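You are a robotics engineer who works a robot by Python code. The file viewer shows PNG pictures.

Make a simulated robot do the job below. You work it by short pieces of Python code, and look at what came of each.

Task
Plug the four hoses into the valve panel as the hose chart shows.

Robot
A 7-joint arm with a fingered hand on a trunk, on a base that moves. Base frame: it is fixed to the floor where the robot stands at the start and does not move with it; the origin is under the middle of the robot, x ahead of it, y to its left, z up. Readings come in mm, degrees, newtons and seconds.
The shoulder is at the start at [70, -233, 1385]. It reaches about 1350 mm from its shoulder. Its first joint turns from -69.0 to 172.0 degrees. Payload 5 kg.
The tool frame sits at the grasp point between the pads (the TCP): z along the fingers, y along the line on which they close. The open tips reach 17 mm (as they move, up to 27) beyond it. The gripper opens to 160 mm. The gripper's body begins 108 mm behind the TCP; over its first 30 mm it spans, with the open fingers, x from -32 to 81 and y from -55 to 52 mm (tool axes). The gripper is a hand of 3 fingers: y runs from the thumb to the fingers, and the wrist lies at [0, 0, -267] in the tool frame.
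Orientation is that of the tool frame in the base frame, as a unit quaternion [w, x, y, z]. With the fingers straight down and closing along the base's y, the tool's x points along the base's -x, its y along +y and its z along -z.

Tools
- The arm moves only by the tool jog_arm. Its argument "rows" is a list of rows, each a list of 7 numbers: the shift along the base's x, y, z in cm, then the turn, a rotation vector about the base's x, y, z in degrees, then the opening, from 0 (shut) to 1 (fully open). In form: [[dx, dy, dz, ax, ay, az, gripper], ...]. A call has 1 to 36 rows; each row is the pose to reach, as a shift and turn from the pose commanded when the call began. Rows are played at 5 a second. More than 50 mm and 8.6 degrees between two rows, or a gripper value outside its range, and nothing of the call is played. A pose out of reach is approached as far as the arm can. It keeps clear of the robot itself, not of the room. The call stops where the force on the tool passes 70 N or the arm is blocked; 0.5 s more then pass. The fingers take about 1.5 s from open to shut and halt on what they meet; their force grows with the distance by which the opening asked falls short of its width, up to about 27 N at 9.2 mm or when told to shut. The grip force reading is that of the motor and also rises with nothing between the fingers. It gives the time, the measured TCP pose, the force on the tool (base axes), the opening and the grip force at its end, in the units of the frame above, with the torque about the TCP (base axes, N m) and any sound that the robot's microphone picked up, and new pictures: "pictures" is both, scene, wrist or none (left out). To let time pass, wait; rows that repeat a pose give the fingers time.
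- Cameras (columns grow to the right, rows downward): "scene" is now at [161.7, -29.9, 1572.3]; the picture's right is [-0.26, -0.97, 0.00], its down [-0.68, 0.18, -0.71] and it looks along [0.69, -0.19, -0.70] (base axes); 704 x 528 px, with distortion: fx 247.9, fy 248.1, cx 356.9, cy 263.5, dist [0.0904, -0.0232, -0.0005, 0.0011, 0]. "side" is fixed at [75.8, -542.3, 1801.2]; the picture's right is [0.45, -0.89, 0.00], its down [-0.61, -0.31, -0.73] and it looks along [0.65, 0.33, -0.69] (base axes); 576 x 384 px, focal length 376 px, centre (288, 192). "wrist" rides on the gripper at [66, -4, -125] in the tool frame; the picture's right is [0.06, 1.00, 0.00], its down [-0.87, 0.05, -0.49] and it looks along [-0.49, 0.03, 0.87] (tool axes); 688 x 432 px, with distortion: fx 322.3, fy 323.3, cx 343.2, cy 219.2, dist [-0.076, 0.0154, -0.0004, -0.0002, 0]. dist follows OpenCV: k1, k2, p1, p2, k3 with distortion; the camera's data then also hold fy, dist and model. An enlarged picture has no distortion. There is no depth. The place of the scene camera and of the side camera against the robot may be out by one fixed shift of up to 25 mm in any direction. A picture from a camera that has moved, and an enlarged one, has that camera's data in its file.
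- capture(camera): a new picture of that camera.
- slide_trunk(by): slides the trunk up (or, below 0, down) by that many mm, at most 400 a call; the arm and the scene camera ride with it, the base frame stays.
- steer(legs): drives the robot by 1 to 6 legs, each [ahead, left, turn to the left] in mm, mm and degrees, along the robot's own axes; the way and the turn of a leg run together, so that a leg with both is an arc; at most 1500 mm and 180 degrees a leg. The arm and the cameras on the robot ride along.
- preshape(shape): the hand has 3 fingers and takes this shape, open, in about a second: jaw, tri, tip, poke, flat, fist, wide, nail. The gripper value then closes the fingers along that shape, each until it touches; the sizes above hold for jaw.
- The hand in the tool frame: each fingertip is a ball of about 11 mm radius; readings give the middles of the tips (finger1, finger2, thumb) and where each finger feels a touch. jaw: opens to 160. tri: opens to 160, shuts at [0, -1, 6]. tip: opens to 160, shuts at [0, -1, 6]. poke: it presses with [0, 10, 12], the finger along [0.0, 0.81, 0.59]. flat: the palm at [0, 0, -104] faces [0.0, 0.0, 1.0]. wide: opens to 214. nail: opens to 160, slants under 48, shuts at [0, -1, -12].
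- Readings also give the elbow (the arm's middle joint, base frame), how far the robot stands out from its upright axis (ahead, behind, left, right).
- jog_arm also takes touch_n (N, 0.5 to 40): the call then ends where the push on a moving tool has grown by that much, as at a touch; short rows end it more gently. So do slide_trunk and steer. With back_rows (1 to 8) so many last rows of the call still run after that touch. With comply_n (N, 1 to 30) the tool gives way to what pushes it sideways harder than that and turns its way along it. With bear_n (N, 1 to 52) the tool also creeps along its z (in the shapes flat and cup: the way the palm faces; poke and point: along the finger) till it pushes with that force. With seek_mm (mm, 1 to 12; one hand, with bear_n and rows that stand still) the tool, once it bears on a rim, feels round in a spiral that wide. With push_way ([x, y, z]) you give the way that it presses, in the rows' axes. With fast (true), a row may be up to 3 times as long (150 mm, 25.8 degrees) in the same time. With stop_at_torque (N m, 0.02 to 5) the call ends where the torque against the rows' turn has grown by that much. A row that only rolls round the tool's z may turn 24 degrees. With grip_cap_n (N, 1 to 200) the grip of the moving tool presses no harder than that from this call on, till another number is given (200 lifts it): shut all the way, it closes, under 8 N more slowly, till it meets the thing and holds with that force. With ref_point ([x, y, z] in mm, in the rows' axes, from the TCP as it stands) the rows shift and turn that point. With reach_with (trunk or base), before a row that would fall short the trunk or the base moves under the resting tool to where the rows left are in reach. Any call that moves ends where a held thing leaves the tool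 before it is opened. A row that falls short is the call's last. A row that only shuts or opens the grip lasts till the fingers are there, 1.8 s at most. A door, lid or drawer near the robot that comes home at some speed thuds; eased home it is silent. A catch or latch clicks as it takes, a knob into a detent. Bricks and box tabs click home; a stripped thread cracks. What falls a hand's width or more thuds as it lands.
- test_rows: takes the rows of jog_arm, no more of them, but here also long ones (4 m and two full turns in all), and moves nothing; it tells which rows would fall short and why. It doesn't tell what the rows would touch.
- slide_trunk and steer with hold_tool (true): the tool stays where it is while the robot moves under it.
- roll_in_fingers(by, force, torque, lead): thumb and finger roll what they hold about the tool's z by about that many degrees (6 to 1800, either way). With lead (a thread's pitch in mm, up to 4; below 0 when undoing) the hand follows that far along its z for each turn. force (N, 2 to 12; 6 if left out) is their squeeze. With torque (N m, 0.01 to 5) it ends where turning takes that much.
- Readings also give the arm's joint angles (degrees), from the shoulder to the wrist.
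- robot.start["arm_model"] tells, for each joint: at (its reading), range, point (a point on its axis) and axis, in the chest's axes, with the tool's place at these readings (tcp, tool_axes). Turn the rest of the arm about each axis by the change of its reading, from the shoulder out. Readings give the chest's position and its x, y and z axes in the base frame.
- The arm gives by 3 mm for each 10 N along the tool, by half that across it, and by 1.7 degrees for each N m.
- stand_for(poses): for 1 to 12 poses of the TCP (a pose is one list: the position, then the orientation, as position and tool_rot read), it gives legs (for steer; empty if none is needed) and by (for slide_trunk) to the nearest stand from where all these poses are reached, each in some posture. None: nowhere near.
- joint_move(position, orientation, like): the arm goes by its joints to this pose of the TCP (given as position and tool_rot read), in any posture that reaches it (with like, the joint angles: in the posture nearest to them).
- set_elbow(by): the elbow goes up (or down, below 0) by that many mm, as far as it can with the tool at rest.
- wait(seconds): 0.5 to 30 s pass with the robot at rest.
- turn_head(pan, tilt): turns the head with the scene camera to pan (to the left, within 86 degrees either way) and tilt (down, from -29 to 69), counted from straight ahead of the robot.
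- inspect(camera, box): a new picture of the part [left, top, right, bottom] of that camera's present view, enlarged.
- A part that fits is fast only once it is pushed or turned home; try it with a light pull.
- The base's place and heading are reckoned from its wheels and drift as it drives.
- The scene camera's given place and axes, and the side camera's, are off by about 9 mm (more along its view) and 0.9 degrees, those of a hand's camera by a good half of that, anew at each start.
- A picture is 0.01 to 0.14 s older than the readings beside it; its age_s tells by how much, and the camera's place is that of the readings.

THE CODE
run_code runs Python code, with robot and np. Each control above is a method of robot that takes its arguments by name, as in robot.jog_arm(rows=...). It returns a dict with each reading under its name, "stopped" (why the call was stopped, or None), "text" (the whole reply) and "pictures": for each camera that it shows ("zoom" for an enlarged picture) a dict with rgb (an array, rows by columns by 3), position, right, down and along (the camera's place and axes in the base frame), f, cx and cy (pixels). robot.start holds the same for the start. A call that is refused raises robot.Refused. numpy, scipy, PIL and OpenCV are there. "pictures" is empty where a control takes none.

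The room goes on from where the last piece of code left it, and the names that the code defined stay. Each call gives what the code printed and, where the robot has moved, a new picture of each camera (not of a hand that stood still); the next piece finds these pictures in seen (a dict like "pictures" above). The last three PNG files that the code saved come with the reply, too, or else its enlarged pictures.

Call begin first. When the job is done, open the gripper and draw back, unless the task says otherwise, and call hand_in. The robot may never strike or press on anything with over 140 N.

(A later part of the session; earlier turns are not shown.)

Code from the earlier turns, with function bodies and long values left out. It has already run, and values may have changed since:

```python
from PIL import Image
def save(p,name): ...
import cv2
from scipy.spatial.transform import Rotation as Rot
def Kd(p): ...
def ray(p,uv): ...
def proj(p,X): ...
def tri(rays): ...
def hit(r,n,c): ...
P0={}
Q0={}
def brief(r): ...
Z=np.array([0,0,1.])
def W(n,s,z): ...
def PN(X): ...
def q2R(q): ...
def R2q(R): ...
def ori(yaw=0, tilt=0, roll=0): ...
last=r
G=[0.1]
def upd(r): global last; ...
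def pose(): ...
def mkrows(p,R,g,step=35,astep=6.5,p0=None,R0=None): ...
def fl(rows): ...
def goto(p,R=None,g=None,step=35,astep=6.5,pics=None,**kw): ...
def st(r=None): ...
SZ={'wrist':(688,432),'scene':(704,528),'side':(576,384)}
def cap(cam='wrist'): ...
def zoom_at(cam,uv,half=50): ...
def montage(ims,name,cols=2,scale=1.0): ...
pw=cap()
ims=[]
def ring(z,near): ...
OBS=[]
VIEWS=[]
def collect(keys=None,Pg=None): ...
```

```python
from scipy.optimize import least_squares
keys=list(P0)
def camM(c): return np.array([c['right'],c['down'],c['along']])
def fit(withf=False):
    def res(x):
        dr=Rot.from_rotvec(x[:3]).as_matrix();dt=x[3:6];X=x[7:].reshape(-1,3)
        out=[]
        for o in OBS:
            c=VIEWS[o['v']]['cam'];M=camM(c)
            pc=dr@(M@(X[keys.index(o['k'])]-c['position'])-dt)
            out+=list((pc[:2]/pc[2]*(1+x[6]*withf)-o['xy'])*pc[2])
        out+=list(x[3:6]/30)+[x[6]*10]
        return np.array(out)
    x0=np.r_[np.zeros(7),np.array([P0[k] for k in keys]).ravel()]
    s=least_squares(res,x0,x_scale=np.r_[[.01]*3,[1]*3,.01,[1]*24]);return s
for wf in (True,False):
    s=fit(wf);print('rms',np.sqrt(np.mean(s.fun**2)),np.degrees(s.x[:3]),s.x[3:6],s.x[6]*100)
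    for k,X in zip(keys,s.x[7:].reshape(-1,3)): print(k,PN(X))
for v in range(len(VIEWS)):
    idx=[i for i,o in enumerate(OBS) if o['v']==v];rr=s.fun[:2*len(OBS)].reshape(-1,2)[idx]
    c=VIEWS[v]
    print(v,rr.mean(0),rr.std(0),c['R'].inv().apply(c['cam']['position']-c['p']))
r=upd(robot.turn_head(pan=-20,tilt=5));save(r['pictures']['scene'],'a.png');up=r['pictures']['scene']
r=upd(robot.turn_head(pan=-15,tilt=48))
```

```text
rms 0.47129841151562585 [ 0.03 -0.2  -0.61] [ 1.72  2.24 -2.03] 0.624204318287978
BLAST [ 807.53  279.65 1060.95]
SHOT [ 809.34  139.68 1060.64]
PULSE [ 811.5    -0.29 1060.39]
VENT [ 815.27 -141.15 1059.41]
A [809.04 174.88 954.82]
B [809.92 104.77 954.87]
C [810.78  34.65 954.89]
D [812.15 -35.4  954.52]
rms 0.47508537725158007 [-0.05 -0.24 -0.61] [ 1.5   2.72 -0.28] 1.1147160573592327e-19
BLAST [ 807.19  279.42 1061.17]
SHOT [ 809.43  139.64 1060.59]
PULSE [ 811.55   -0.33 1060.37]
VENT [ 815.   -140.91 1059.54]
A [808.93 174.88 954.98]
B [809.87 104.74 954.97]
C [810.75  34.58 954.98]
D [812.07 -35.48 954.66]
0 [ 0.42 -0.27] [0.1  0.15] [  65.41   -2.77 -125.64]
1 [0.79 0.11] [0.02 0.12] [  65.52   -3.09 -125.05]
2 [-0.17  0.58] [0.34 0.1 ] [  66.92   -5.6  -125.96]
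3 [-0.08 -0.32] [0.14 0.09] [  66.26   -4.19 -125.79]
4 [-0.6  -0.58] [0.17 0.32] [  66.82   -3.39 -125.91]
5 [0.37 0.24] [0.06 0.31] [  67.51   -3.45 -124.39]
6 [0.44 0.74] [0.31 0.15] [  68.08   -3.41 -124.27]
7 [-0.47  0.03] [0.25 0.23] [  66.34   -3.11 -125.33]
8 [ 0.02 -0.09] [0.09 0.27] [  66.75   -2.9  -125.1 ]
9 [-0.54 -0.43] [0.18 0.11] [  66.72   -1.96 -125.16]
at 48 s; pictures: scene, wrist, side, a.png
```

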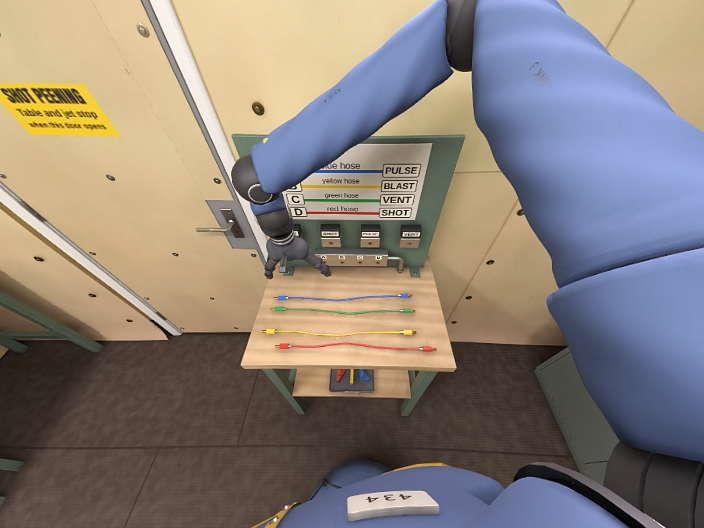

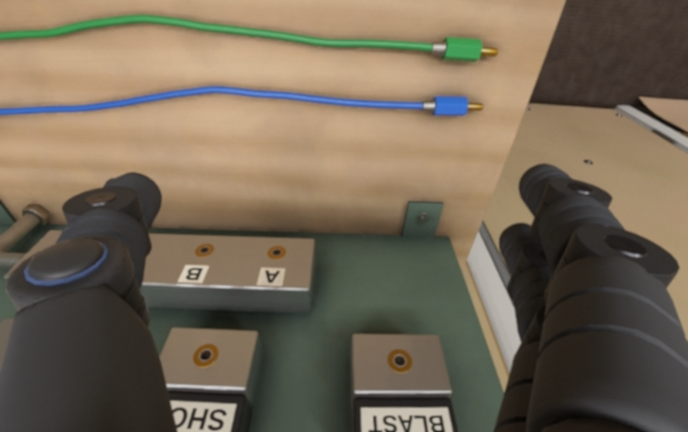

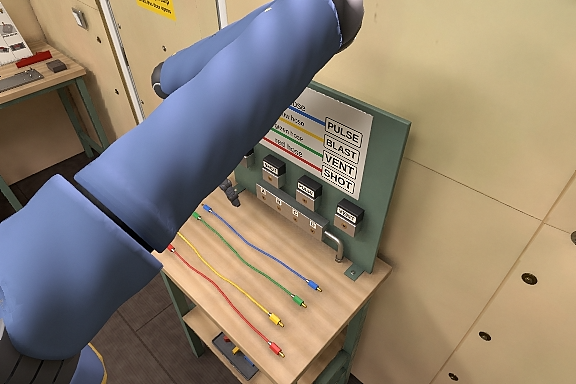

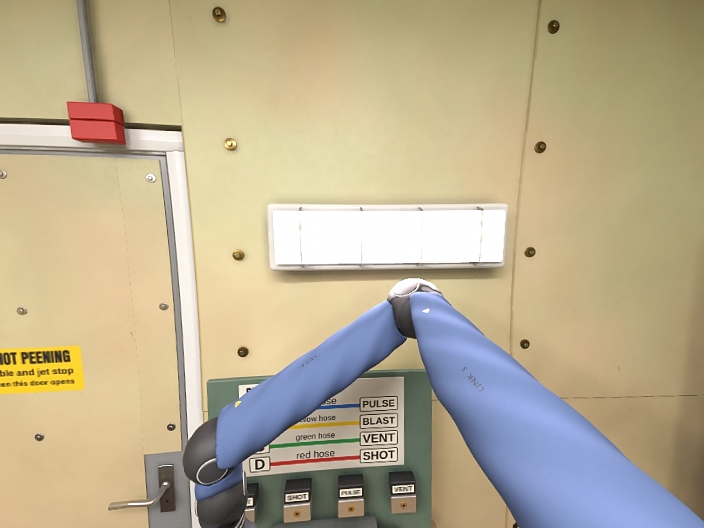

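```python
CAL=s.x[:6].copy()
PORT={k:X for k,X in zip(keys,s.x[7:].reshape(-1,3))}
th=np.radians(-16.25)
N=np.array([np.cos(th),np.sin(th),0]);S=np.array([-np.sin(th),np.cos(th),0])
for k in PORT: print(k,PN(PORT[k]))
def cor(p):
    q=dict(p);M=camM(p);dr=Rot.from_rotvec(CAL[:3]).as_matrix()
    q['position']=np.array(p['position'])+M.T@CAL[3:6];M2=dr@M
    q['right'],q['down'],q['along']=M2
    return q
def test(path):
    p0,R0=pose();rows=[]
    for p,R in path:
        rows.append([*((p-p0)/10),*(R*R0.inv()).as_rotvec(degrees=True),G[0]])
    print(robot.test_rows(rows=fl(rows))['text'])
print(PN(Q0['bR']),PN(Q0['bL']))
test([(W(660,-100,1060),ori(0,0)),(W(700,-130,1000),ori(-90,0)),(W(700,-150,900),ori(-90,0)),(W(700,-150,960),ori(-90,0)),(W(740,160,960),ori(0,8))])
test([(W(660,250,1060),ori(0,0)),(W(680,300,1000),ori(90,0)),(W(680,300,900),ori(90,0)),(W(680,300,960),ori(90,0)),(W(740,160,960),ori(0,8))])
```

```text
BLAST [ 811.71  266.   1061.17]
SHOT [ 811.64  126.21 1060.59]
PULSE [ 811.43  -13.78 1060.37]
VENT [ 812.55 -154.4  1059.54]
A [811.71 161.45 954.98]
B [811.5   91.3  954.97]
C [811.21  21.14 954.98]
D [811.37 -48.94 954.66]
[ 702.62 -152.38  883.05] [685.88 311.1  880.91]
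every row is in reach
fingertips at the last pose, as now bent (base frame): [[766.0, 39.0, 953.0], [794.0, 30.0, 957.0], [730.0, -141.0, 957.0]]
every row is in reach
fingertips at the last pose, as now bent (base frame): [[766.0, 39.0, 953.0], [794.0, 30.0, 957.0], [730.0, -141.0, 957.0]]
at 48 s; pictures: scene, wrist, side
```

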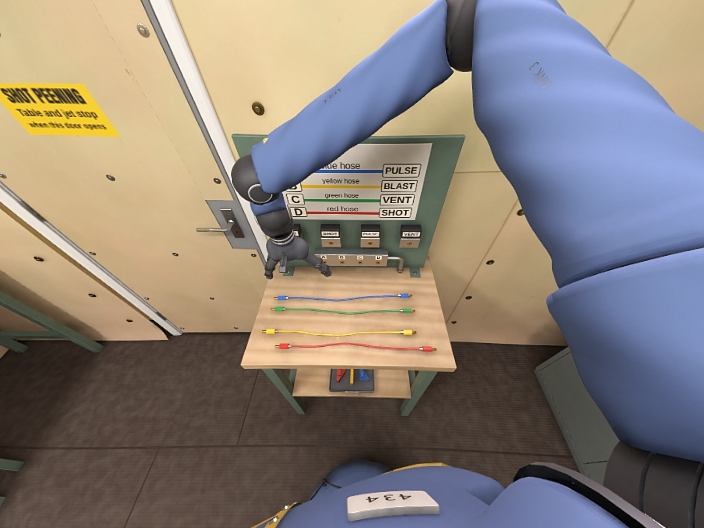

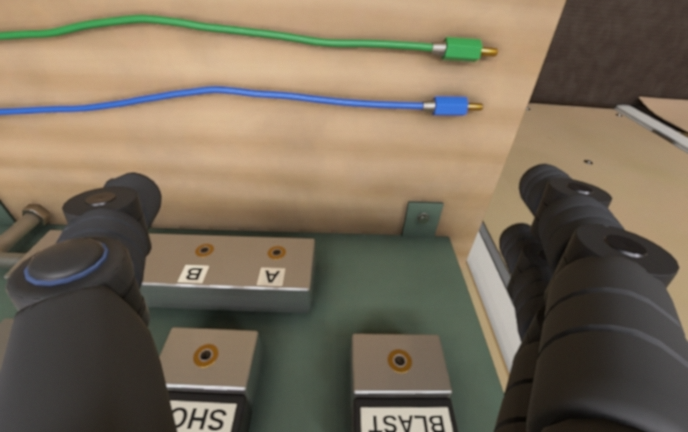

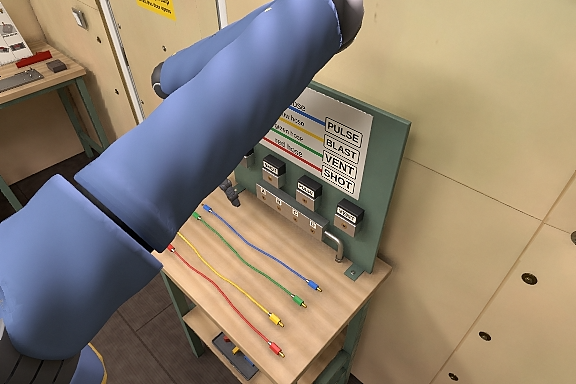

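```python
goto(W(660,-60,1040),ori(0,0),g=0.4);st()
goto(W(680,-120,980),ori(-90,0));upd(robot.wait(seconds=0.5));st()
def look(X,half=70,cam='wrist'):
    pw=cap(cam)
    if cam=='wrist': pw=cor(pw)
    z=zoom_at(cam,proj(pw,X),half)
    return cor(z) if cam=='wrist' else z
Xb=W(702,-150,896)
z1=look(Xb);save(z1,'a.png')
goto(W(700,-220,950),ori(-90,0));upd(robot.wait(seconds=0.5));st()
z2=look(Xb,90);save(z2,'b.png')
goto(W(700,-140,950),ori(-90,0));upd(robot.wait(seconds=0.5));st()
z3=look(Xb);save(z3,'c.png')
```

```text
t 49.6 nsz [ 659.35  -58.64 1039.5 ] F(nsz) [-0.09 -0.76  0.6 ] T [-0.02, 0.0, 0.03] w 60.1 gf 0.0 q [106.2, 43.8, -123.4, 123.1, -65.3, -2.4, 91.7] elb [485.2, -600.6, 1583.4] None
t 53.3 nsz [ 679.32 -120.73  980.9 ] F(nsz) [ 0.22 -0.16  0.03] T [0.0, -0.05, 0.03] w 63.8 gf 0.1 q [97.7, 51.1, -120.7, 118.7, -65.8, -7.2, 170.5] elb [448.0, -647.3, 1522.3] None
t 55.7 nsz [ 700.63 -219.2   951.  ] F(nsz) [ 0.39  0.12 -0.14] T [-0.02, 0.01, -0.03] w 63.8 gf 0.1 q [94.7, 60.7, -120.0, 115.6, -65.7, -9.2, 158.7] elb [373.2, -707.2, 1494.0] None
t 57.2 nsz [ 699.91 -140.98  949.6 ] F(nsz) [-0.29 -0.01 -0.11] T [-0.03, -0.02, 0.0] w 63.8 gf 0.1 q [91.4, 52.9, -116.8, 114.5, -66.3, -10.0, 165.7] elb [438.6, -660.9, 1489.2] None
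at 57 s; pictures: scene, wrist, side, a.png, b.png, c.png
```

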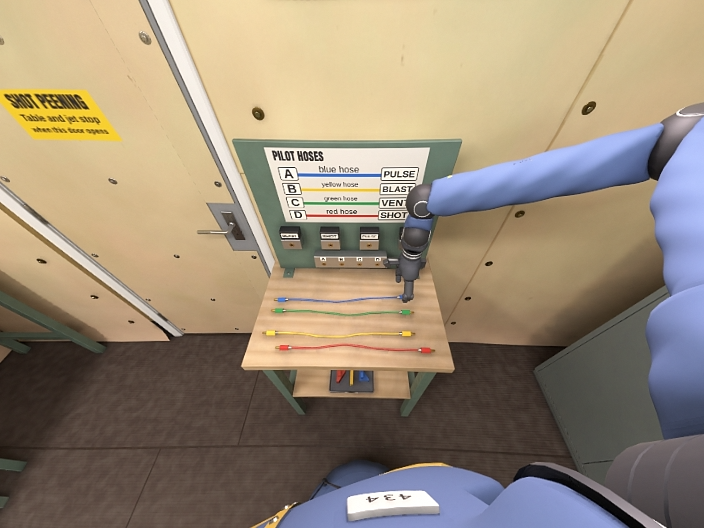

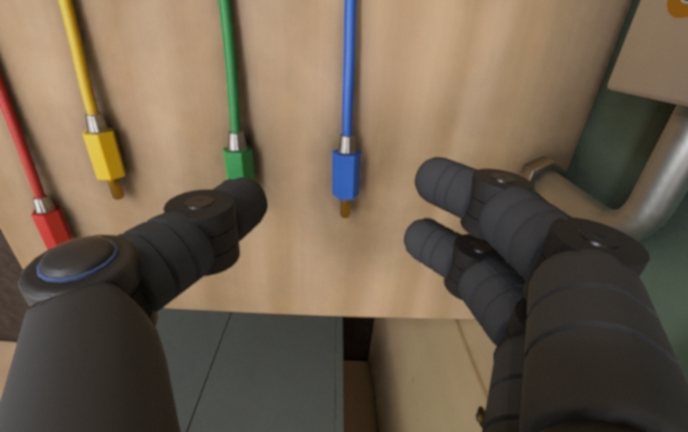

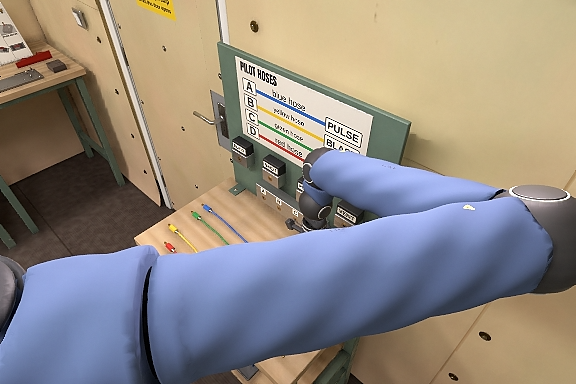

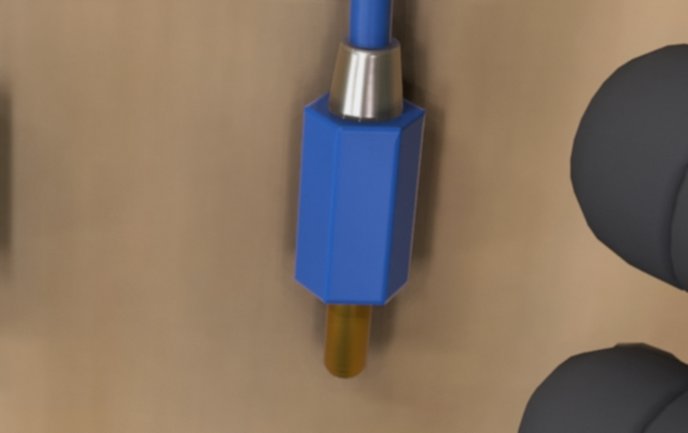

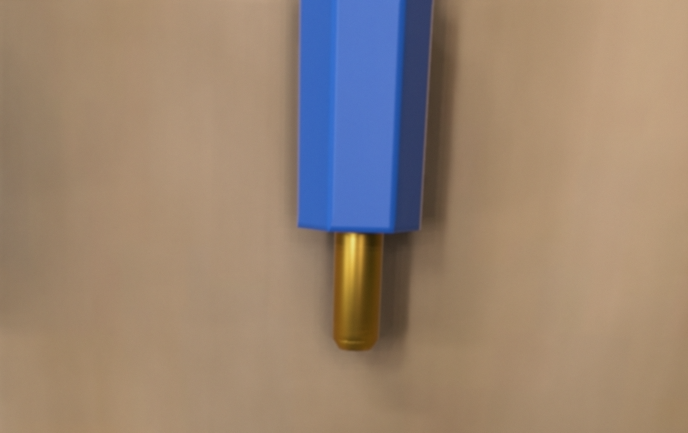

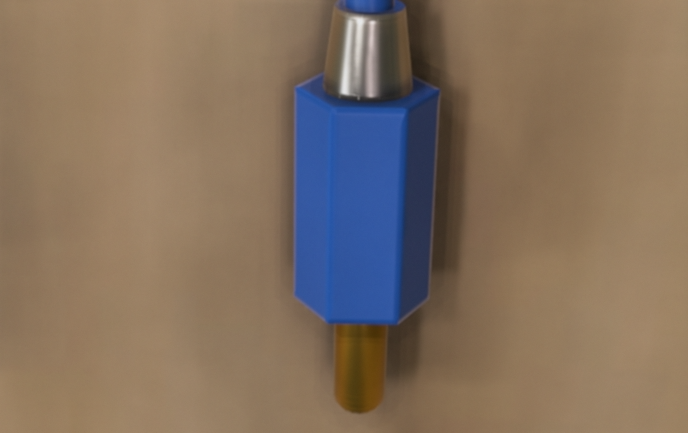

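```python
F={'tfl':[(329,304),(331,232),(329,324)],'tfr':[(385,305),(392,233),(397,325)],'sfl':[(295,279),(298,227),(295,295)],'sfr':[(408,282),(420,230),(428,298)]}
Zs=[z1,z2,z3];T={}
for k,v in F.items():
    T[k],e=tri([ray(z,u) for z,u in zip(Zs,v)]);print(k,PN(T[k]),e)
zs=(T['sfl'][2]+T['sfr'][2])/2;zt=(T['tfl'][2]+T['tfr'][2])/2
for nm,z,uv,h in [('srl',z3,(295,87),zs),('srr',z3,(439,90),zs),('sfl',z3,(295,295),zs),('sfr',z3,(428,298),zs),('trl',z3,(331,107),zt),('srl',z1,(304,107),zs),('srr',z1,(424,110),zs),('tip2',z2,(355,350),zs),('pinl',z2,(334,290),zs),('pinr',z2,(381,290),zs),('sfl2',z2,(298,227),zs),('ferr l',z1,(341,43),zs),('ferr r',z1,(400,45),zs),('ferrb l',z1,(329,108),zs),('ferrb r',z1,(403,108),zs),('hl',z1,(351,10),zs),('hr',z1,(392,10),zs)]:
    print(nm,PN(hit(ray(z,uv),Z,h)))
r=upd(robot.turn_head(pan=-60,tilt=30));save(r['pictures']['scene'],'a.png');rt=r['pictures']['scene']
r=upd(robot.turn_head(pan=-15,tilt=48))
print(PN(hit(ray(r['pictures']['scene'],(535,368)),Z,0)),PN(hit(ray(r['pictures']['scene'],(590,470)),Z,0)),PN(hit(ray(r['pictures']['scene'],(480,345)),Z,0)))
```

```text
tfl [ 700.53 -162.6   899.51] [0.1, 0.4, 0.4]
tfr [ 708.97 -162.3   899.49] [0.2, 0.3, 0.3]
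sfl [ 695.94 -162.62  891.47] [0.2, 0.4, 0.2]
sfr [ 713.34 -162.09  891.63] [0.2, 0.4, 0.3]
srl [ 694.71 -134.84  891.55]
srr [ 712.24 -134.33  891.55]
sfl [ 695.72 -162.67  891.55]
sfr [ 713.08 -162.24  891.55]
trl [ 699.09 -134.49  899.5 ]
srl [ 694.73 -134.68  891.55]
srr [ 712.18 -134.1   891.55]
tip2 [ 705.55 -178.57  891.55]
pinl [ 701.94 -170.53  891.55]
pinr [ 708.81 -170.17  891.55]
sfl2 [ 696.33 -162.58  891.55]
ferr l [ 699.15 -124.81  891.55]
ferr r [ 707.57 -124.6   891.55]
ferrb l [ 698.36 -134.62  891.55]
ferrb r [ 709.1  -133.97  891.55]
hl [ 700.09 -119.95  891.55]
hr [ 705.85 -119.6   891.55]
[  789.58 -1102.58     0.  ] [  305.93 -1136.81     0.  ] [ 926.13 -812.2     0.  ]
at 60 s; pictures: scene, wrist, side, a.png
```

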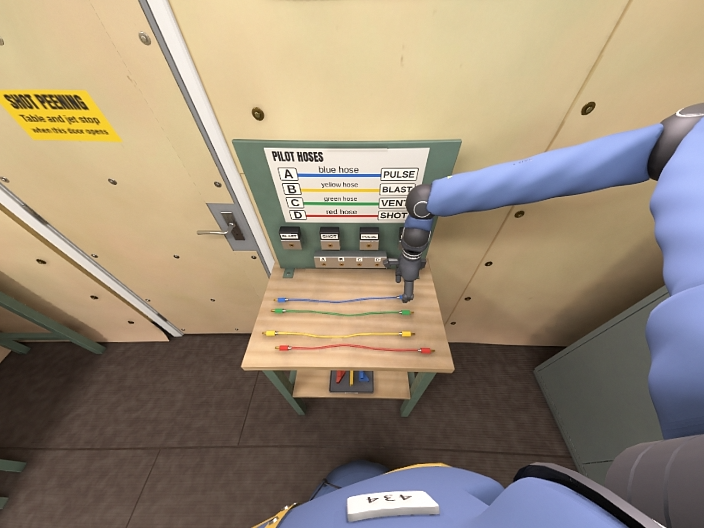

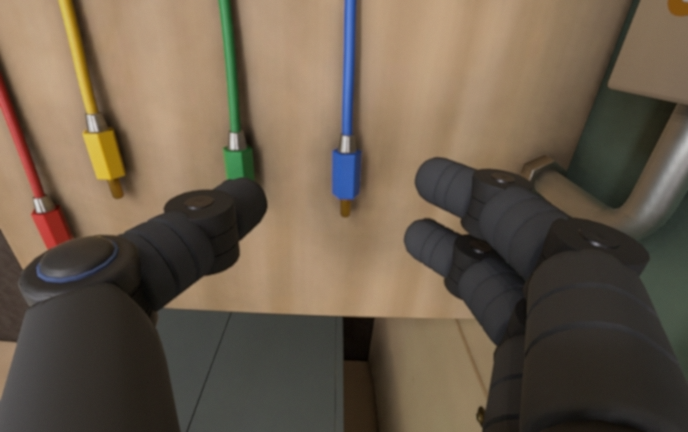

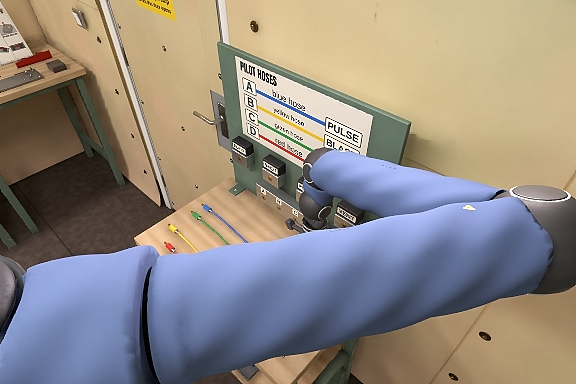

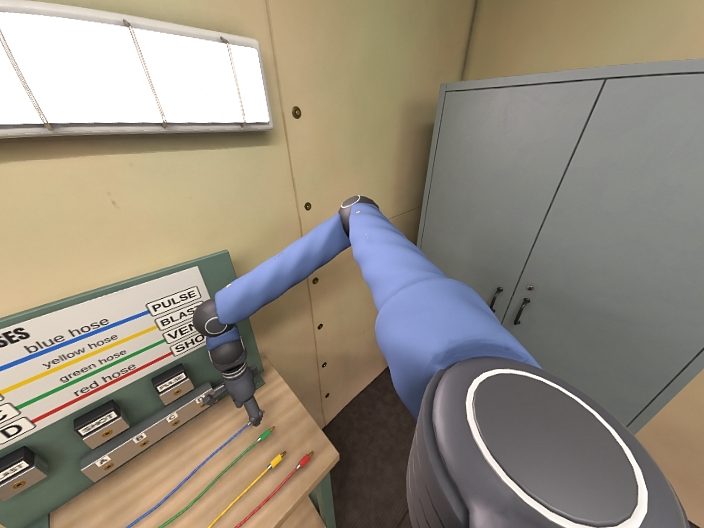

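```python
ZA=891.6
def tips():
    p,R=pose();return [PN(p+R.apply(t)) for t in last['fingertips']]
def settle(t=0.5): return upd(robot.wait(seconds=t))
goto(W(703.7,-140.5,925),ori(-88,2),g=0.22);settle();st()
r=goto(W(703.7,-140.5,897),ori(-88,2),step=2,touch_n=2);st();settle();st();print(tips());print(last['text'])
z=look(W(704,-148,ZA),90);save(z,'a.png')
```

```text
t 61.5 nsz [ 702.9  -139.07  923.5 ] F(nsz) [-0.43 -0.12 -0.01] T [-0.01, -0.02, -0.03] w 34.7 gf 0.0 q [89.2, 50.8, -117.3, 112.1, -66.1, -11.4, 163.9] elb [450.4, -646.6, 1477.7] None
STOP stopped in row 14: the force on the tool changed by as much as was asked; the commanded pose now lies on the row's line, as far along as the tool got
t 65.0 nsz [ 704.95 -140.03  898.5 ] F(nsz) [-1.01  0.96  1.8 ] T [0.03, -0.09, -0.03] w 35.2 gf 0.0 q [86.1, 50.1, -117.3, 109.6, -63.8, -13.1, 161.5] elb [453.2, -643.4, 1466.9] stopped in row 14: the force on the tool changed by as much as was asked; the commanded pose now lies on the row's line, as far along as the tool got
t 65.5 nsz [ 704.95 -140.03  898.5 ] F(nsz) [-0.56 -0.31  2.33] T [0.04, -0.02, 0.03] w 35.2 gf 0.1 q [86.1, 50.1, -117.3, 109.6, -63.8, -13.1, 161.5] elb [453.2, -643.4, 1466.9] None
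[array([ 731.58, -125.16,  891.79]), array([ 734.04, -154.3 ,  891.81]), array([ 676.05, -140.52,  893.95])]
time: 65.5
position: [637.6, -331.7, 898.5]
tool_rot: [0.01, 0.788, 0.616, -0.012]
force: [0.0, 0.0, 2.1]
mean force: [-0.62, -0.14, 2.33]
wrist_torque: [0.04, -0.02, 0.03]
grip_width: 35.2
grasp_force: 0.1
shape: jaw
fingertips: [[14.0, 27.2, 6.3], [-15.2, 28.5, 7.2], [0.8, -28.9, 4.5]]
touch: [[21.0, 25.7, 18.1], -, -]
joint angles: [86.1, 50.1, -117.3, 109.6, -63.8, -13.1, 161.5]
elbow: [453.2, -643.4, 1466.9]
trunk travel left (down, up): [-899.0, 41.0]
robot x, y, heading: [1.4, 3.1, -0.1]
stands out: [732.0, 280.0, 280.0, 746.0]
chest position: [5.5, -7.5, 1508.4]
chest axes: [[1.0, 0.0, -0.004], [0.0, 1.0, 0.0046], [0.004, -0.0046, 1.0]]
head pan, tilt: [-15.1, 47.9]
at 66 s; pictures: scene, wrist, side, a.png
```

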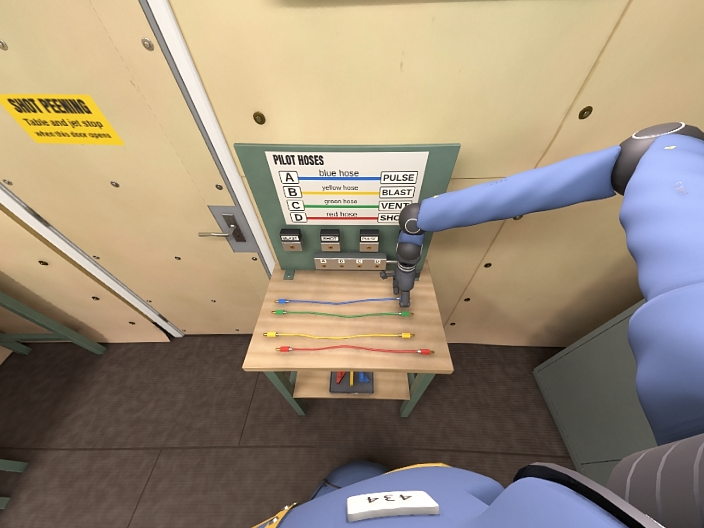

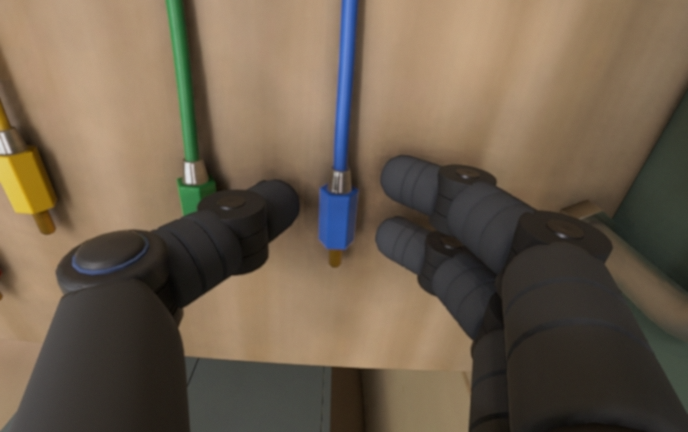

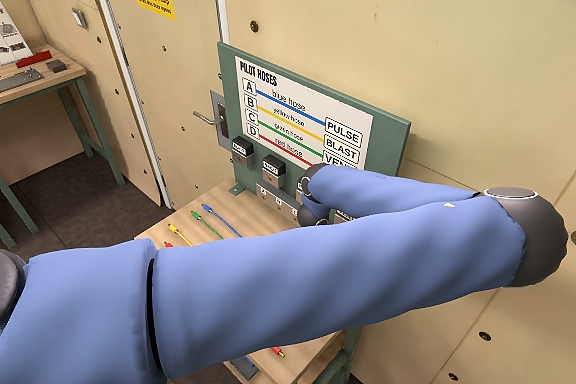

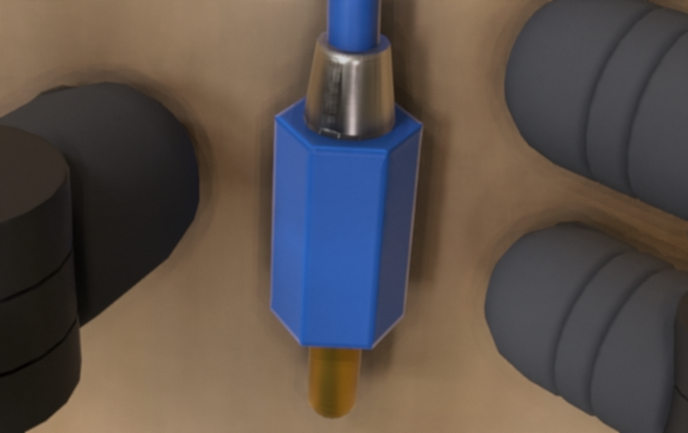

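```python
def rel(d,g=None,n=1,hold=0,rv=(0,0,0),**kw):
    if g is not None: G[0]=g
    d=W(*d);rv=np.array(rv,float)
    rows=[[*(d*k/n/10),*(rv*k/n),G[0]] for k in range(1,n+1)]
    rows+=[rows[-1]]*hold
    r=upd(robot.jog_arm(rows=fl(rows),**kw))
    if r['stopped']: print('STOP',r['stopped'])
    return r
def tl():
    print([l for l in last['text'].split('\n') if l.split(':')[0] in('fingertips','touch','sound','sounds','heard') or 'click' in l or 'thud' in l])
rel((0,0,0.8));st()
rel((0,0,0),g=0,hold=2,grip_cap_n=10);settle();st();tl()
z=look(W(704,-148,ZA),90);save(z,'a.png')
```

```text
t 66.2 nsz [ 702.8  -139.82  900.3 ] F(nsz) [-0.04 -0.22  1.2 ] T [-0.01, 0.01, 0.01] w 35.9 gf 0.0 q [86.1, 50.1, -117.3, 109.8, -63.9, -13.1, 161.7] elb [453.2, -643.4, 1466.9] None
t 68.6 nsz [ 702.71 -139.85  900.2 ] F(nsz) [-0.53  0.4   0.64] T [0.01, 0.01, -0.01] w 5.8 gf 5.1 q [86.1, 50.1, -117.3, 109.7, -64.0, -13.0, 161.7] elb [455.6, -643.3, 1465.8] None
['fingertips: [[14.9, 14.3, 5.6], [-16.3, 15.2, 7.3], [-0.3, -15.7, 5.1]]', 'touch: [[15.6, 6.1, 10.1], [-14.4, 7.8, 10.0], [0.5, -7.5, 9.4]]']
at 69 s; pictures: scene, wrist, side, a.png
```

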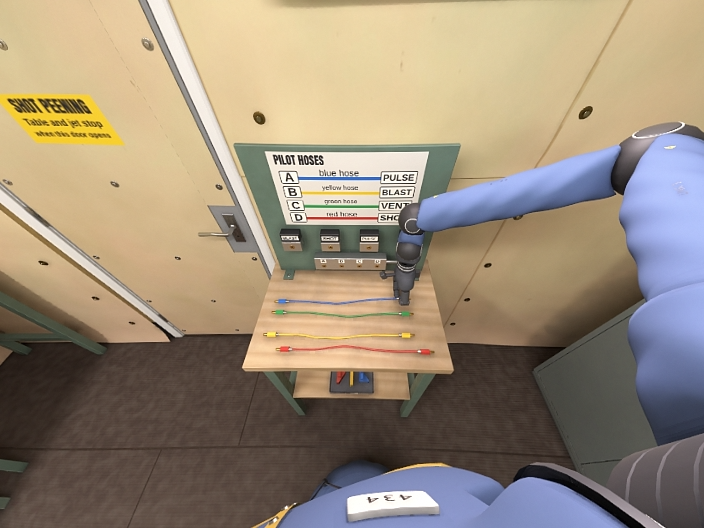

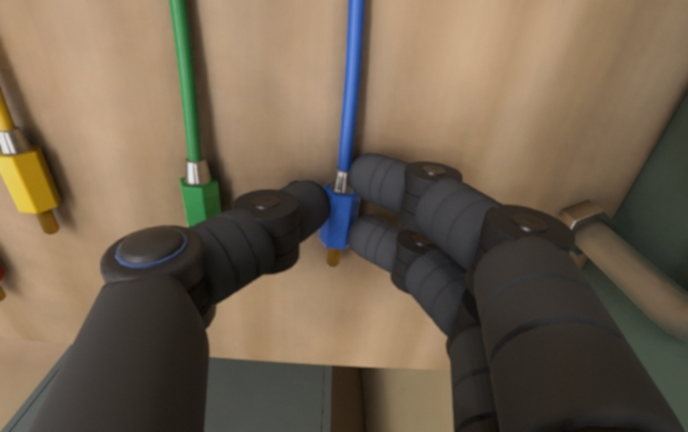

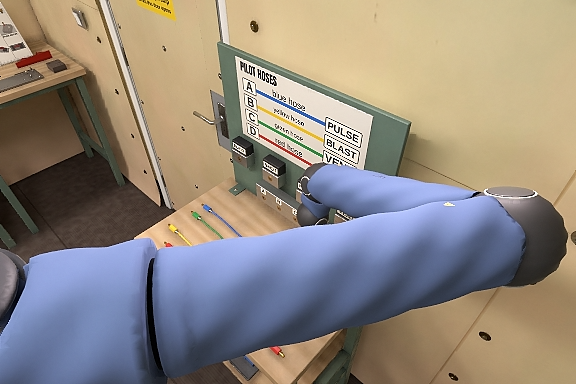

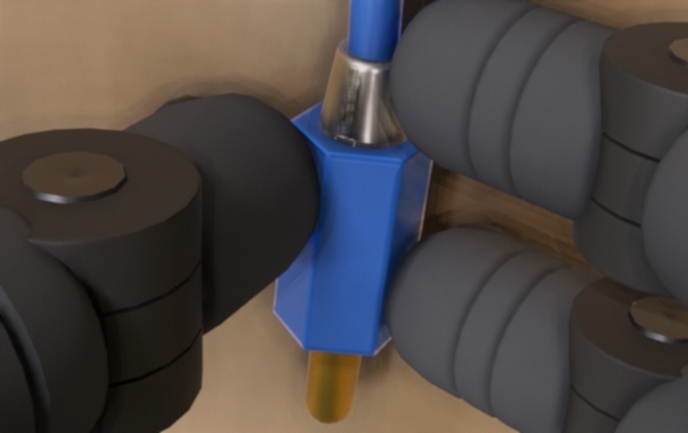

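```python
def inhand(half=75):
    p,R=pose();return look(p+R.apply([-12,0,10]),half)
za=inhand()
rel((0,0,8),n=4);settle();st();tl();zb=inhand()
rel((0,0,0),hold=3,grip_cap_n=200);settle(1);st();tl();zc=inhand()
settle(3);st();tl();zd=inhand()
montage([z['rgb'] for z in (za,zb,zc,zd)],'a.png')
```

```text
t 70.2 nsz [ 704.13 -140.79  907.5 ] F(nsz) [-0.05  0.2   0.48] T [-0.02, 0.03, 0.0] w 5.8 gf 5.5 q [86.7, 50.3, -117.0, 110.2, -64.7, -12.7, 162.0] elb [451.0, -643.9, 1472.1] None
['fingertips: [[14.9, 14.3, 5.6], [-16.3, 15.2, 7.3], [-0.5, -14.9, 5.7]]', 'touch: [[14.7, 6.1, 11.7], [-14.7, 7.7, 11.2], [0.5, -7.7, 9.4]]']
t 72.5 nsz [ 704.13 -140.79  907.5 ] F(nsz) [ 0.15  0.26 -0.2 ] T [-0.01, 0.01, -0.01] w 5.6 gf 5.3 q [86.7, 50.3, -117.0, 110.2, -64.7, -12.7, 162.0] elb [451.0, -643.9, 1472.1] None
['fingertips: [[15.1, 13.0, 6.3], [-16.3, 15.2, 7.3], [0.0, -14.1, 4.7]]', 'touch: [[15.0, 6.2, 10.8], [-15.3, 7.8, 11.4], [-1.1, -6.9, 9.9]]']
t 75.8 nsz [ 704.22 -140.76  907.9 ] F(nsz) [-0.05  0.04  0.69] T [-0.02, -0.03, 0.03] w 1.2 gf 4.9 q [86.7, 50.3, -117.0, 110.2, -64.7, -12.7, 162.0] elb [451.0, -643.9, 1472.1] None
['fingertips: [[14.0, 7.1, 5.0], [-14.4, 9.6, 4.7], [-0.5, -8.2, 3.0]]', 'touch: [-, [-11.9, 5.2, 15.1], [0.5, -3.3, 13.1]]']
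at 76 s; pictures: scene, wrist, side, a.png
```

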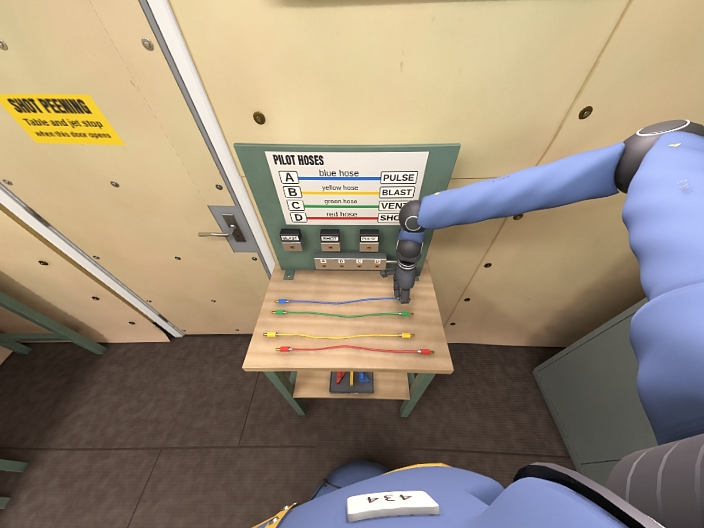

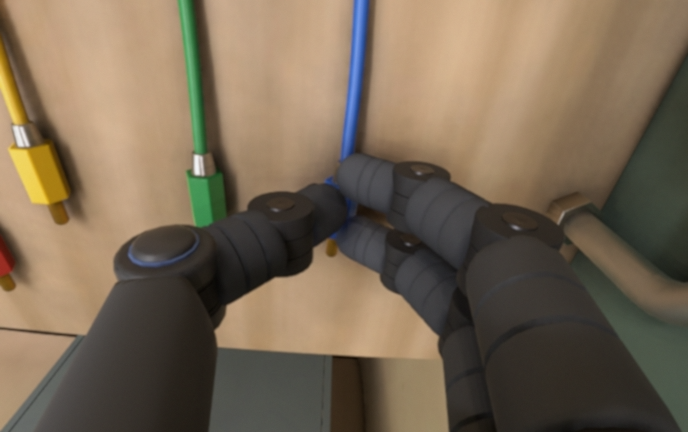

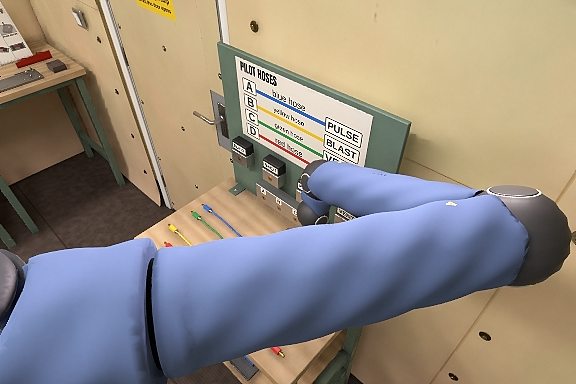

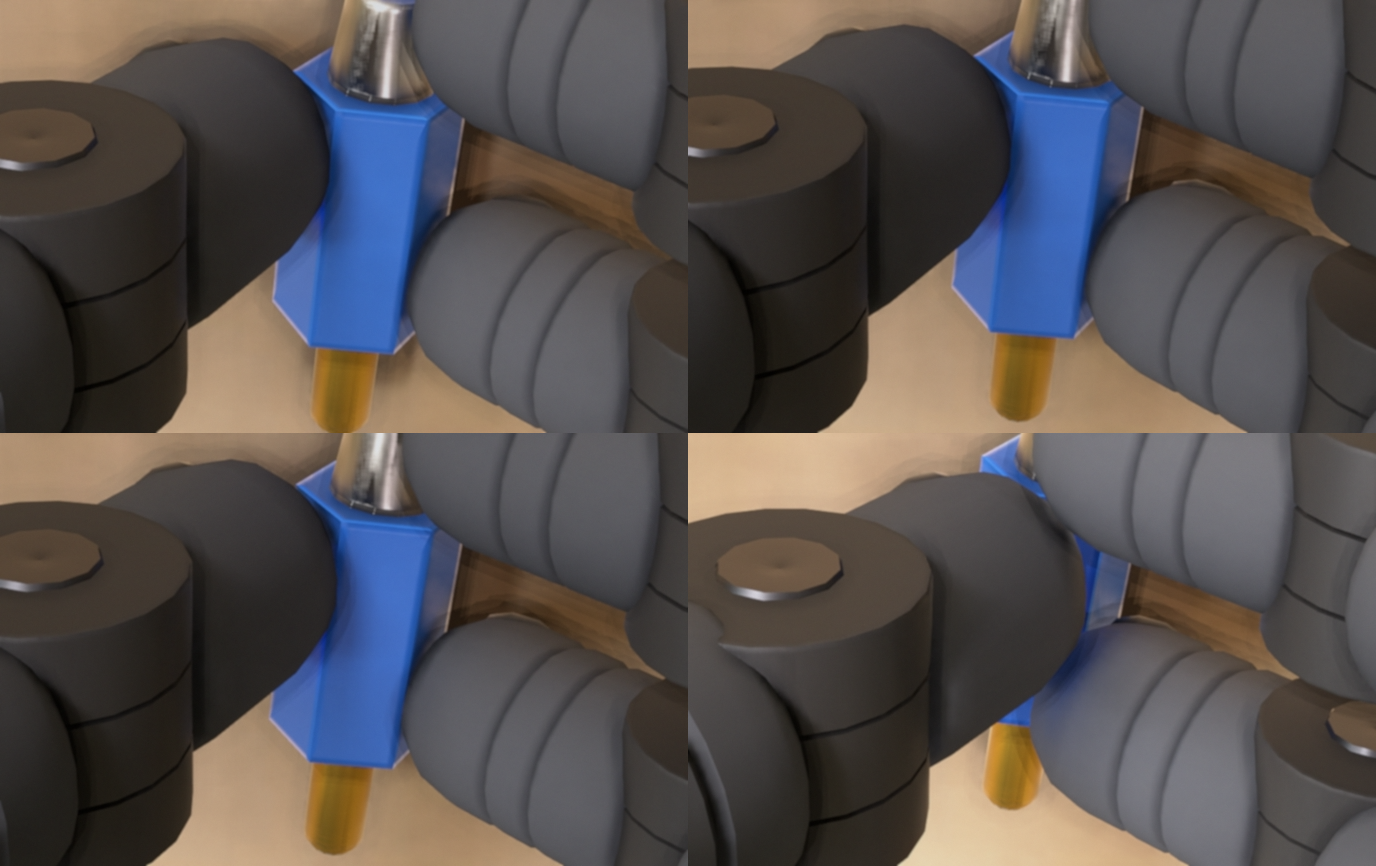

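```python
rel((0,0,0),g=0.22,hold=2);rel((0,0,50),n=4);st()
zt=look(W(704,-148,ZA),70);save(zt,'c.png')
goto(W(600,-100,1050),ori(-45,0));goto(W(480,-20,1230),ori(0,0));st()
upd(robot.preshape(shape='nail'));rel((0,0,0),g=0.1,hold=2);settle();st();tl()
p,R=pose()
z=look(p+R.apply([0,0,-25]),40,'scene');save(z,'a.png');zn=z
z=look(p+R.apply([0,0,-10]),110);save(z,'b.png')
```

```text
t 78.3 nsz [ 703.84 -140.15  958.1 ] F(nsz) [-0.47  0.18  0.  ] T [0.0, 0.0, -0.03] w 34.6 gf 0.1 q [89.9, 51.9, -114.8, 113.3, -68.9, -10.5, 163.9] elb [446.9, -652.5, 1491.3] None
t 84.3 nsz [ 496.65  -29.71 1207.2 ] F(nsz) [0.61 1.12 0.1 ] T [-0.05, 0.0, -0.02] w 34.7 gf 0.0 q [141.2, 22.7, -146.1, 144.2, -37.6, 8.7, 123.2] elb [422.7, -428.9, 1899.2] None
t 89.1 nsz [ 496.78  -29.78 1207.1 ] F(nsz) [-0.05 -0.12 -0.14] T [0.0, 0.05, -0.04] w 15.4 gf 0.1 q [141.2, 22.7, -146.0, 144.2, -37.6, 8.7, 123.2] elb [422.7, -428.9, 1899.2] None
['fingertips: [[15.3, 18.3, -10.8], [-15.1, 18.9, -11.6], [0.0, -20.4, -12.7]]']
at 89 s; pictures: scene, wrist, side, c.png, a.png, b.png
```

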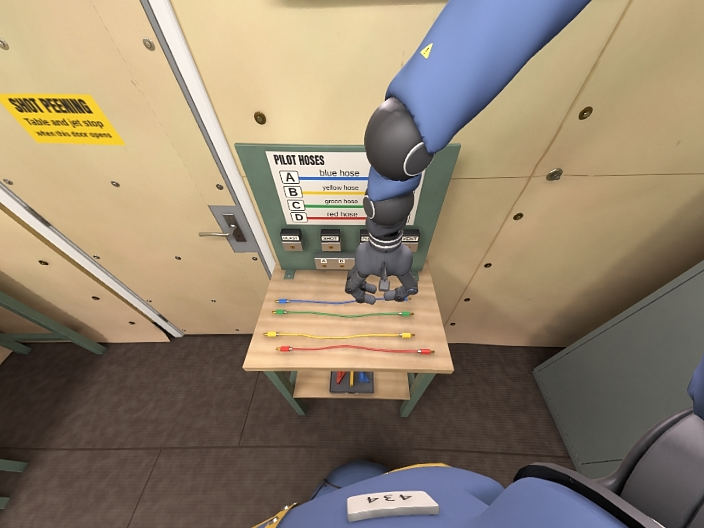

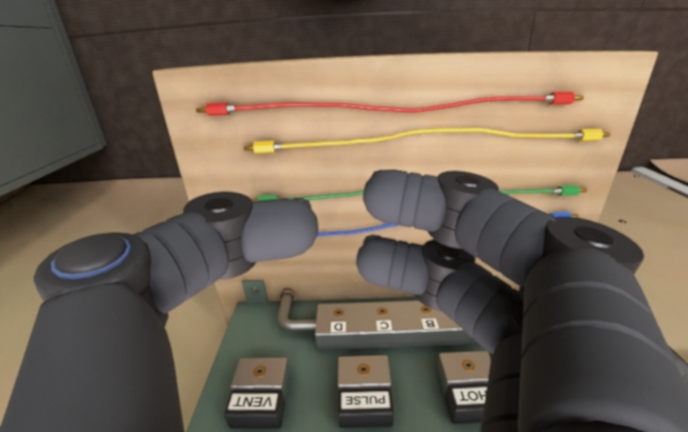

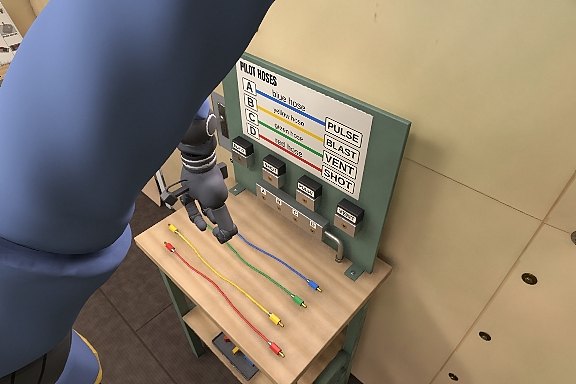

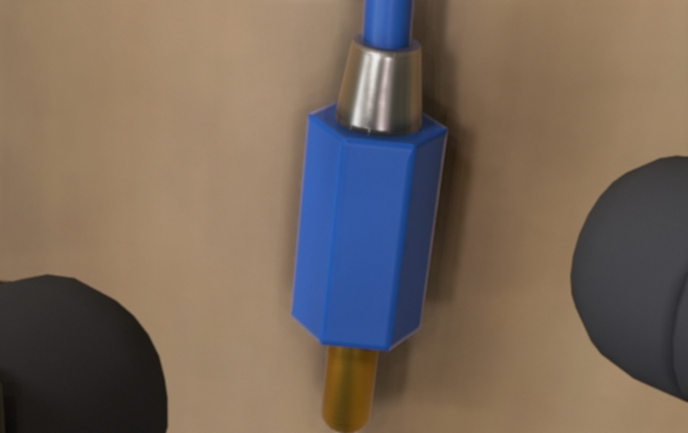

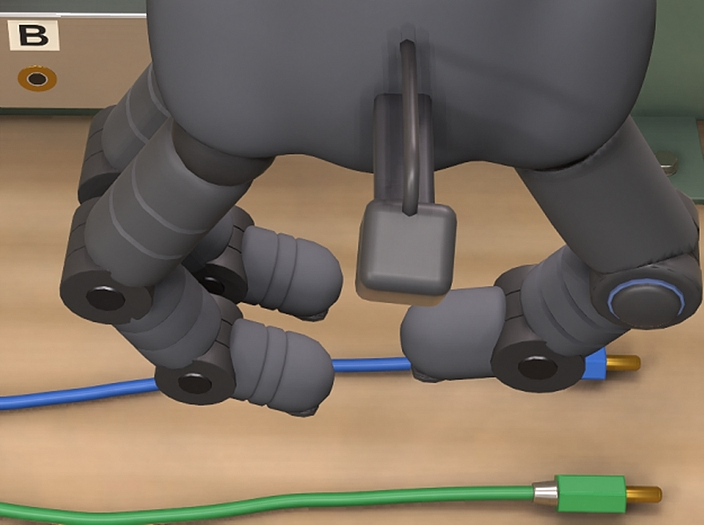

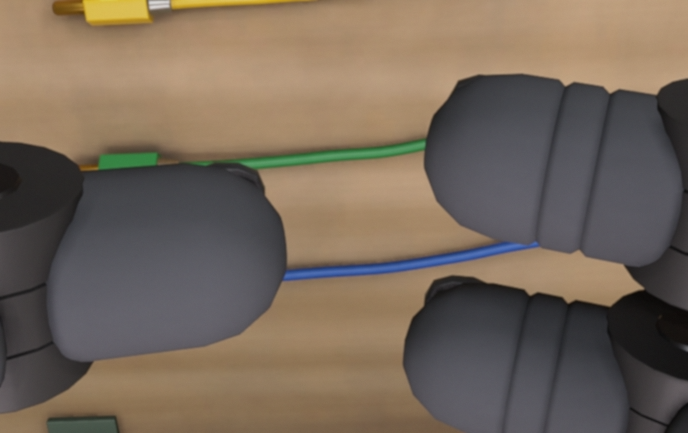

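```python
RH=8.75
def hexv(a): return np.array([[a,RH*np.cos(t),RH*np.sin(t)] for t in np.radians(np.arange(6)*60)])
def circ(a,r,n=16): return np.array([[a,r*np.cos(t),r*np.sin(t)] for t in np.arange(n)*2*np.pi/n])
HEX=np.r_[hexv(0),hexv(-28)];PIN=np.r_[circ(0,3.5),circ(14.7,3.5),circ(16,2.3)]
def plugR(yaw,pitch=0,roll=0): # yaw rel. to the panel normal, pitch>0 tip up
    return Rot.from_euler('z',th+np.radians(yaw))*Rot.from_euler('y',-np.radians(pitch))*Rot.from_euler('x',np.radians(roll))
def draw(z,o,R,im=None):
    im=z['rgb'].copy() if im is None else im
    u=proj(z,o+R.apply(HEX));I=lambda a:tuple(int(round(x*8)) for x in a)
    for i in range(6):
        for a,b in((i,(i+1)%6),(i+6,(i+1)%6+6),(i,i+6)): cv2.line(im,I(u[a]),I(u[b]),(255,255,255),1,cv2.LINE_AA,3)
    h=cv2.convexHull(proj(z,o+R.apply(PIN)).astype(np.float32))
    cv2.polylines(im,[(h*8).astype(np.int32)],True,(255,0,255),1,cv2.LINE_AA,3)
    return im
HUE={'b':(100,125),'g':(50,85),'y':(20,34),'r':(170,6)}
def cmask(z,c):
    hsv=cv2.cvtColor(z['rgb'],cv2.COLOR_RGB2HSV);a,b=HUE[c];H=hsv[...,0]
    m=((H>=a)&(H<=b)) if a<b else((H>=a)|(H<=b))
    return (m&(hsv[...,1]>{'b':80,'g':70,'y':150,'r':130}[c])&(hsv[...,2]>(110 if c=='y' else 40))).astype(np.uint8)
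def sdist(pts,poly):
    h=cv2.convexHull(poly.astype(np.float32),returnPoints=False)[:,0];P=poly[h];Q=np.roll(P,-1,0);e=Q-P
    nrm=np.c_[e[:,1],-e[:,0]];nrm/=np.linalg.norm(nrm,axis=1)[:,None]+1e-9
    if np.mean(np.sum((P-P.mean(0))*nrm,1))<0: nrm=-nrm
    return np.max(np.einsum('ijk,jk->ij',pts[:,None]-P[None],nrm),1)
def fit_table(z,c,o0,yaw0,show='a.png',free_roll=False):
    m=cmask(z,c);k=max(3,int(z['f']/np.linalg.norm(o0-z['position'])*8))|1
    mo=cv2.morphologyEx(m,cv2.MORPH_OPEN,cv2.getStructuringElement(cv2.MORPH_ELLIPSE,(k,k)))
    n,lab,stt,cen=cv2.connectedComponentsWithStats(mo);ctr=proj(z,o0+plugR(yaw0).apply([-14,0,0]))
    i=1+np.argmin(np.linalg.norm(cen[1:]-ctr,axis=1))
    mm=m&cv2.dilate((lab==i).astype(np.uint8),np.ones((k//2|1,k//2|1),np.uint8))
    cs,_=cv2.findContours(mm,cv2.RETR_EXTERNAL,cv2.CHAIN_APPROX_NONE);pts=max(cs,key=len)[:,0].astype(float)+0.5
    best=None
    for dy in (0,-15,15):
        c0=hit(ray(z,cen[i]),Z,ZA)+plugR(yaw0+dy).apply([14,0,0])
        f=lambda x: np.r_[sdist(pts,proj(z,np.array([x[0],x[1],ZA])+plugR(x[2],0,x[3]).apply(HEX))),x[3]*(0.05 if free_roll else 30)]
        s_=least_squares(f,[c0[0],c0[1],yaw0+dy,0],loss='cauchy',f_scale=1.5,diff_step=None)
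        if best is None or s_.cost<best.cost: best=s_
    x=best.x;o=np.array([x[0],x[1],ZA])
    print('plug',c,'front',PN(o),'yaw %.1f roll %.1f'%(x[2],x[3]),'med res %.2f'%np.median(abs(best.fun)))
    if show: Image.fromarray(draw(z,o,plugR(x[2],0,x[3]))).save(show)
    return o,x[2]
o,yw=fit_table(zt,'b',W(704,-162,ZA),-88)
goto(W(640,-80,1060),ori(-20,0),g=0.175);st()
goto(o+plugR(yw).apply([-22,0,45]),ori(yw,2));settle();st();tl()
z=look(o+plugR(yw).apply([-10,0,0]),80);o,yw=fit_table(z,'b',o,yw,'b.png')
```

```text
plug b front [ 706.07 -162.29  891.6 ] yaw -90.9 roll -0.0 med res 2.31
t 91.0 nsz [ 640.18  -80.06 1058.2 ] F(nsz) [ 0.26 -0.55  0.8 ] T [0.02, 0.04, 0.01] w 26.4 gf 0.2 q [107.4, 45.6, -126.3, 126.1, -63.9, -3.9, 111.6] elb [473.1, -613.8, 1613.5] None
t 94.7 nsz [ 705.91 -141.21  937.2 ] F(nsz) [ 0.    0.03 -0.44] T [0.0, 0.03, -0.01] w 26.4 gf 0.1 q [87.5, 50.7, -116.5, 110.5, -65.5, -11.7, 165.2] elb [454.0, -643.5, 1494.3] None
['fingertips: [[15.6, 25.4, -10.8], [-15.5, 23.5, -11.9], [-0.4, -26.7, -13.2]]']
plug b front [ 704.84 -164.04  891.6 ] yaw -90.8 roll 0.0 med res 2.46
at 95 s; pictures: scene, wrist, side, a.png, b.png
```

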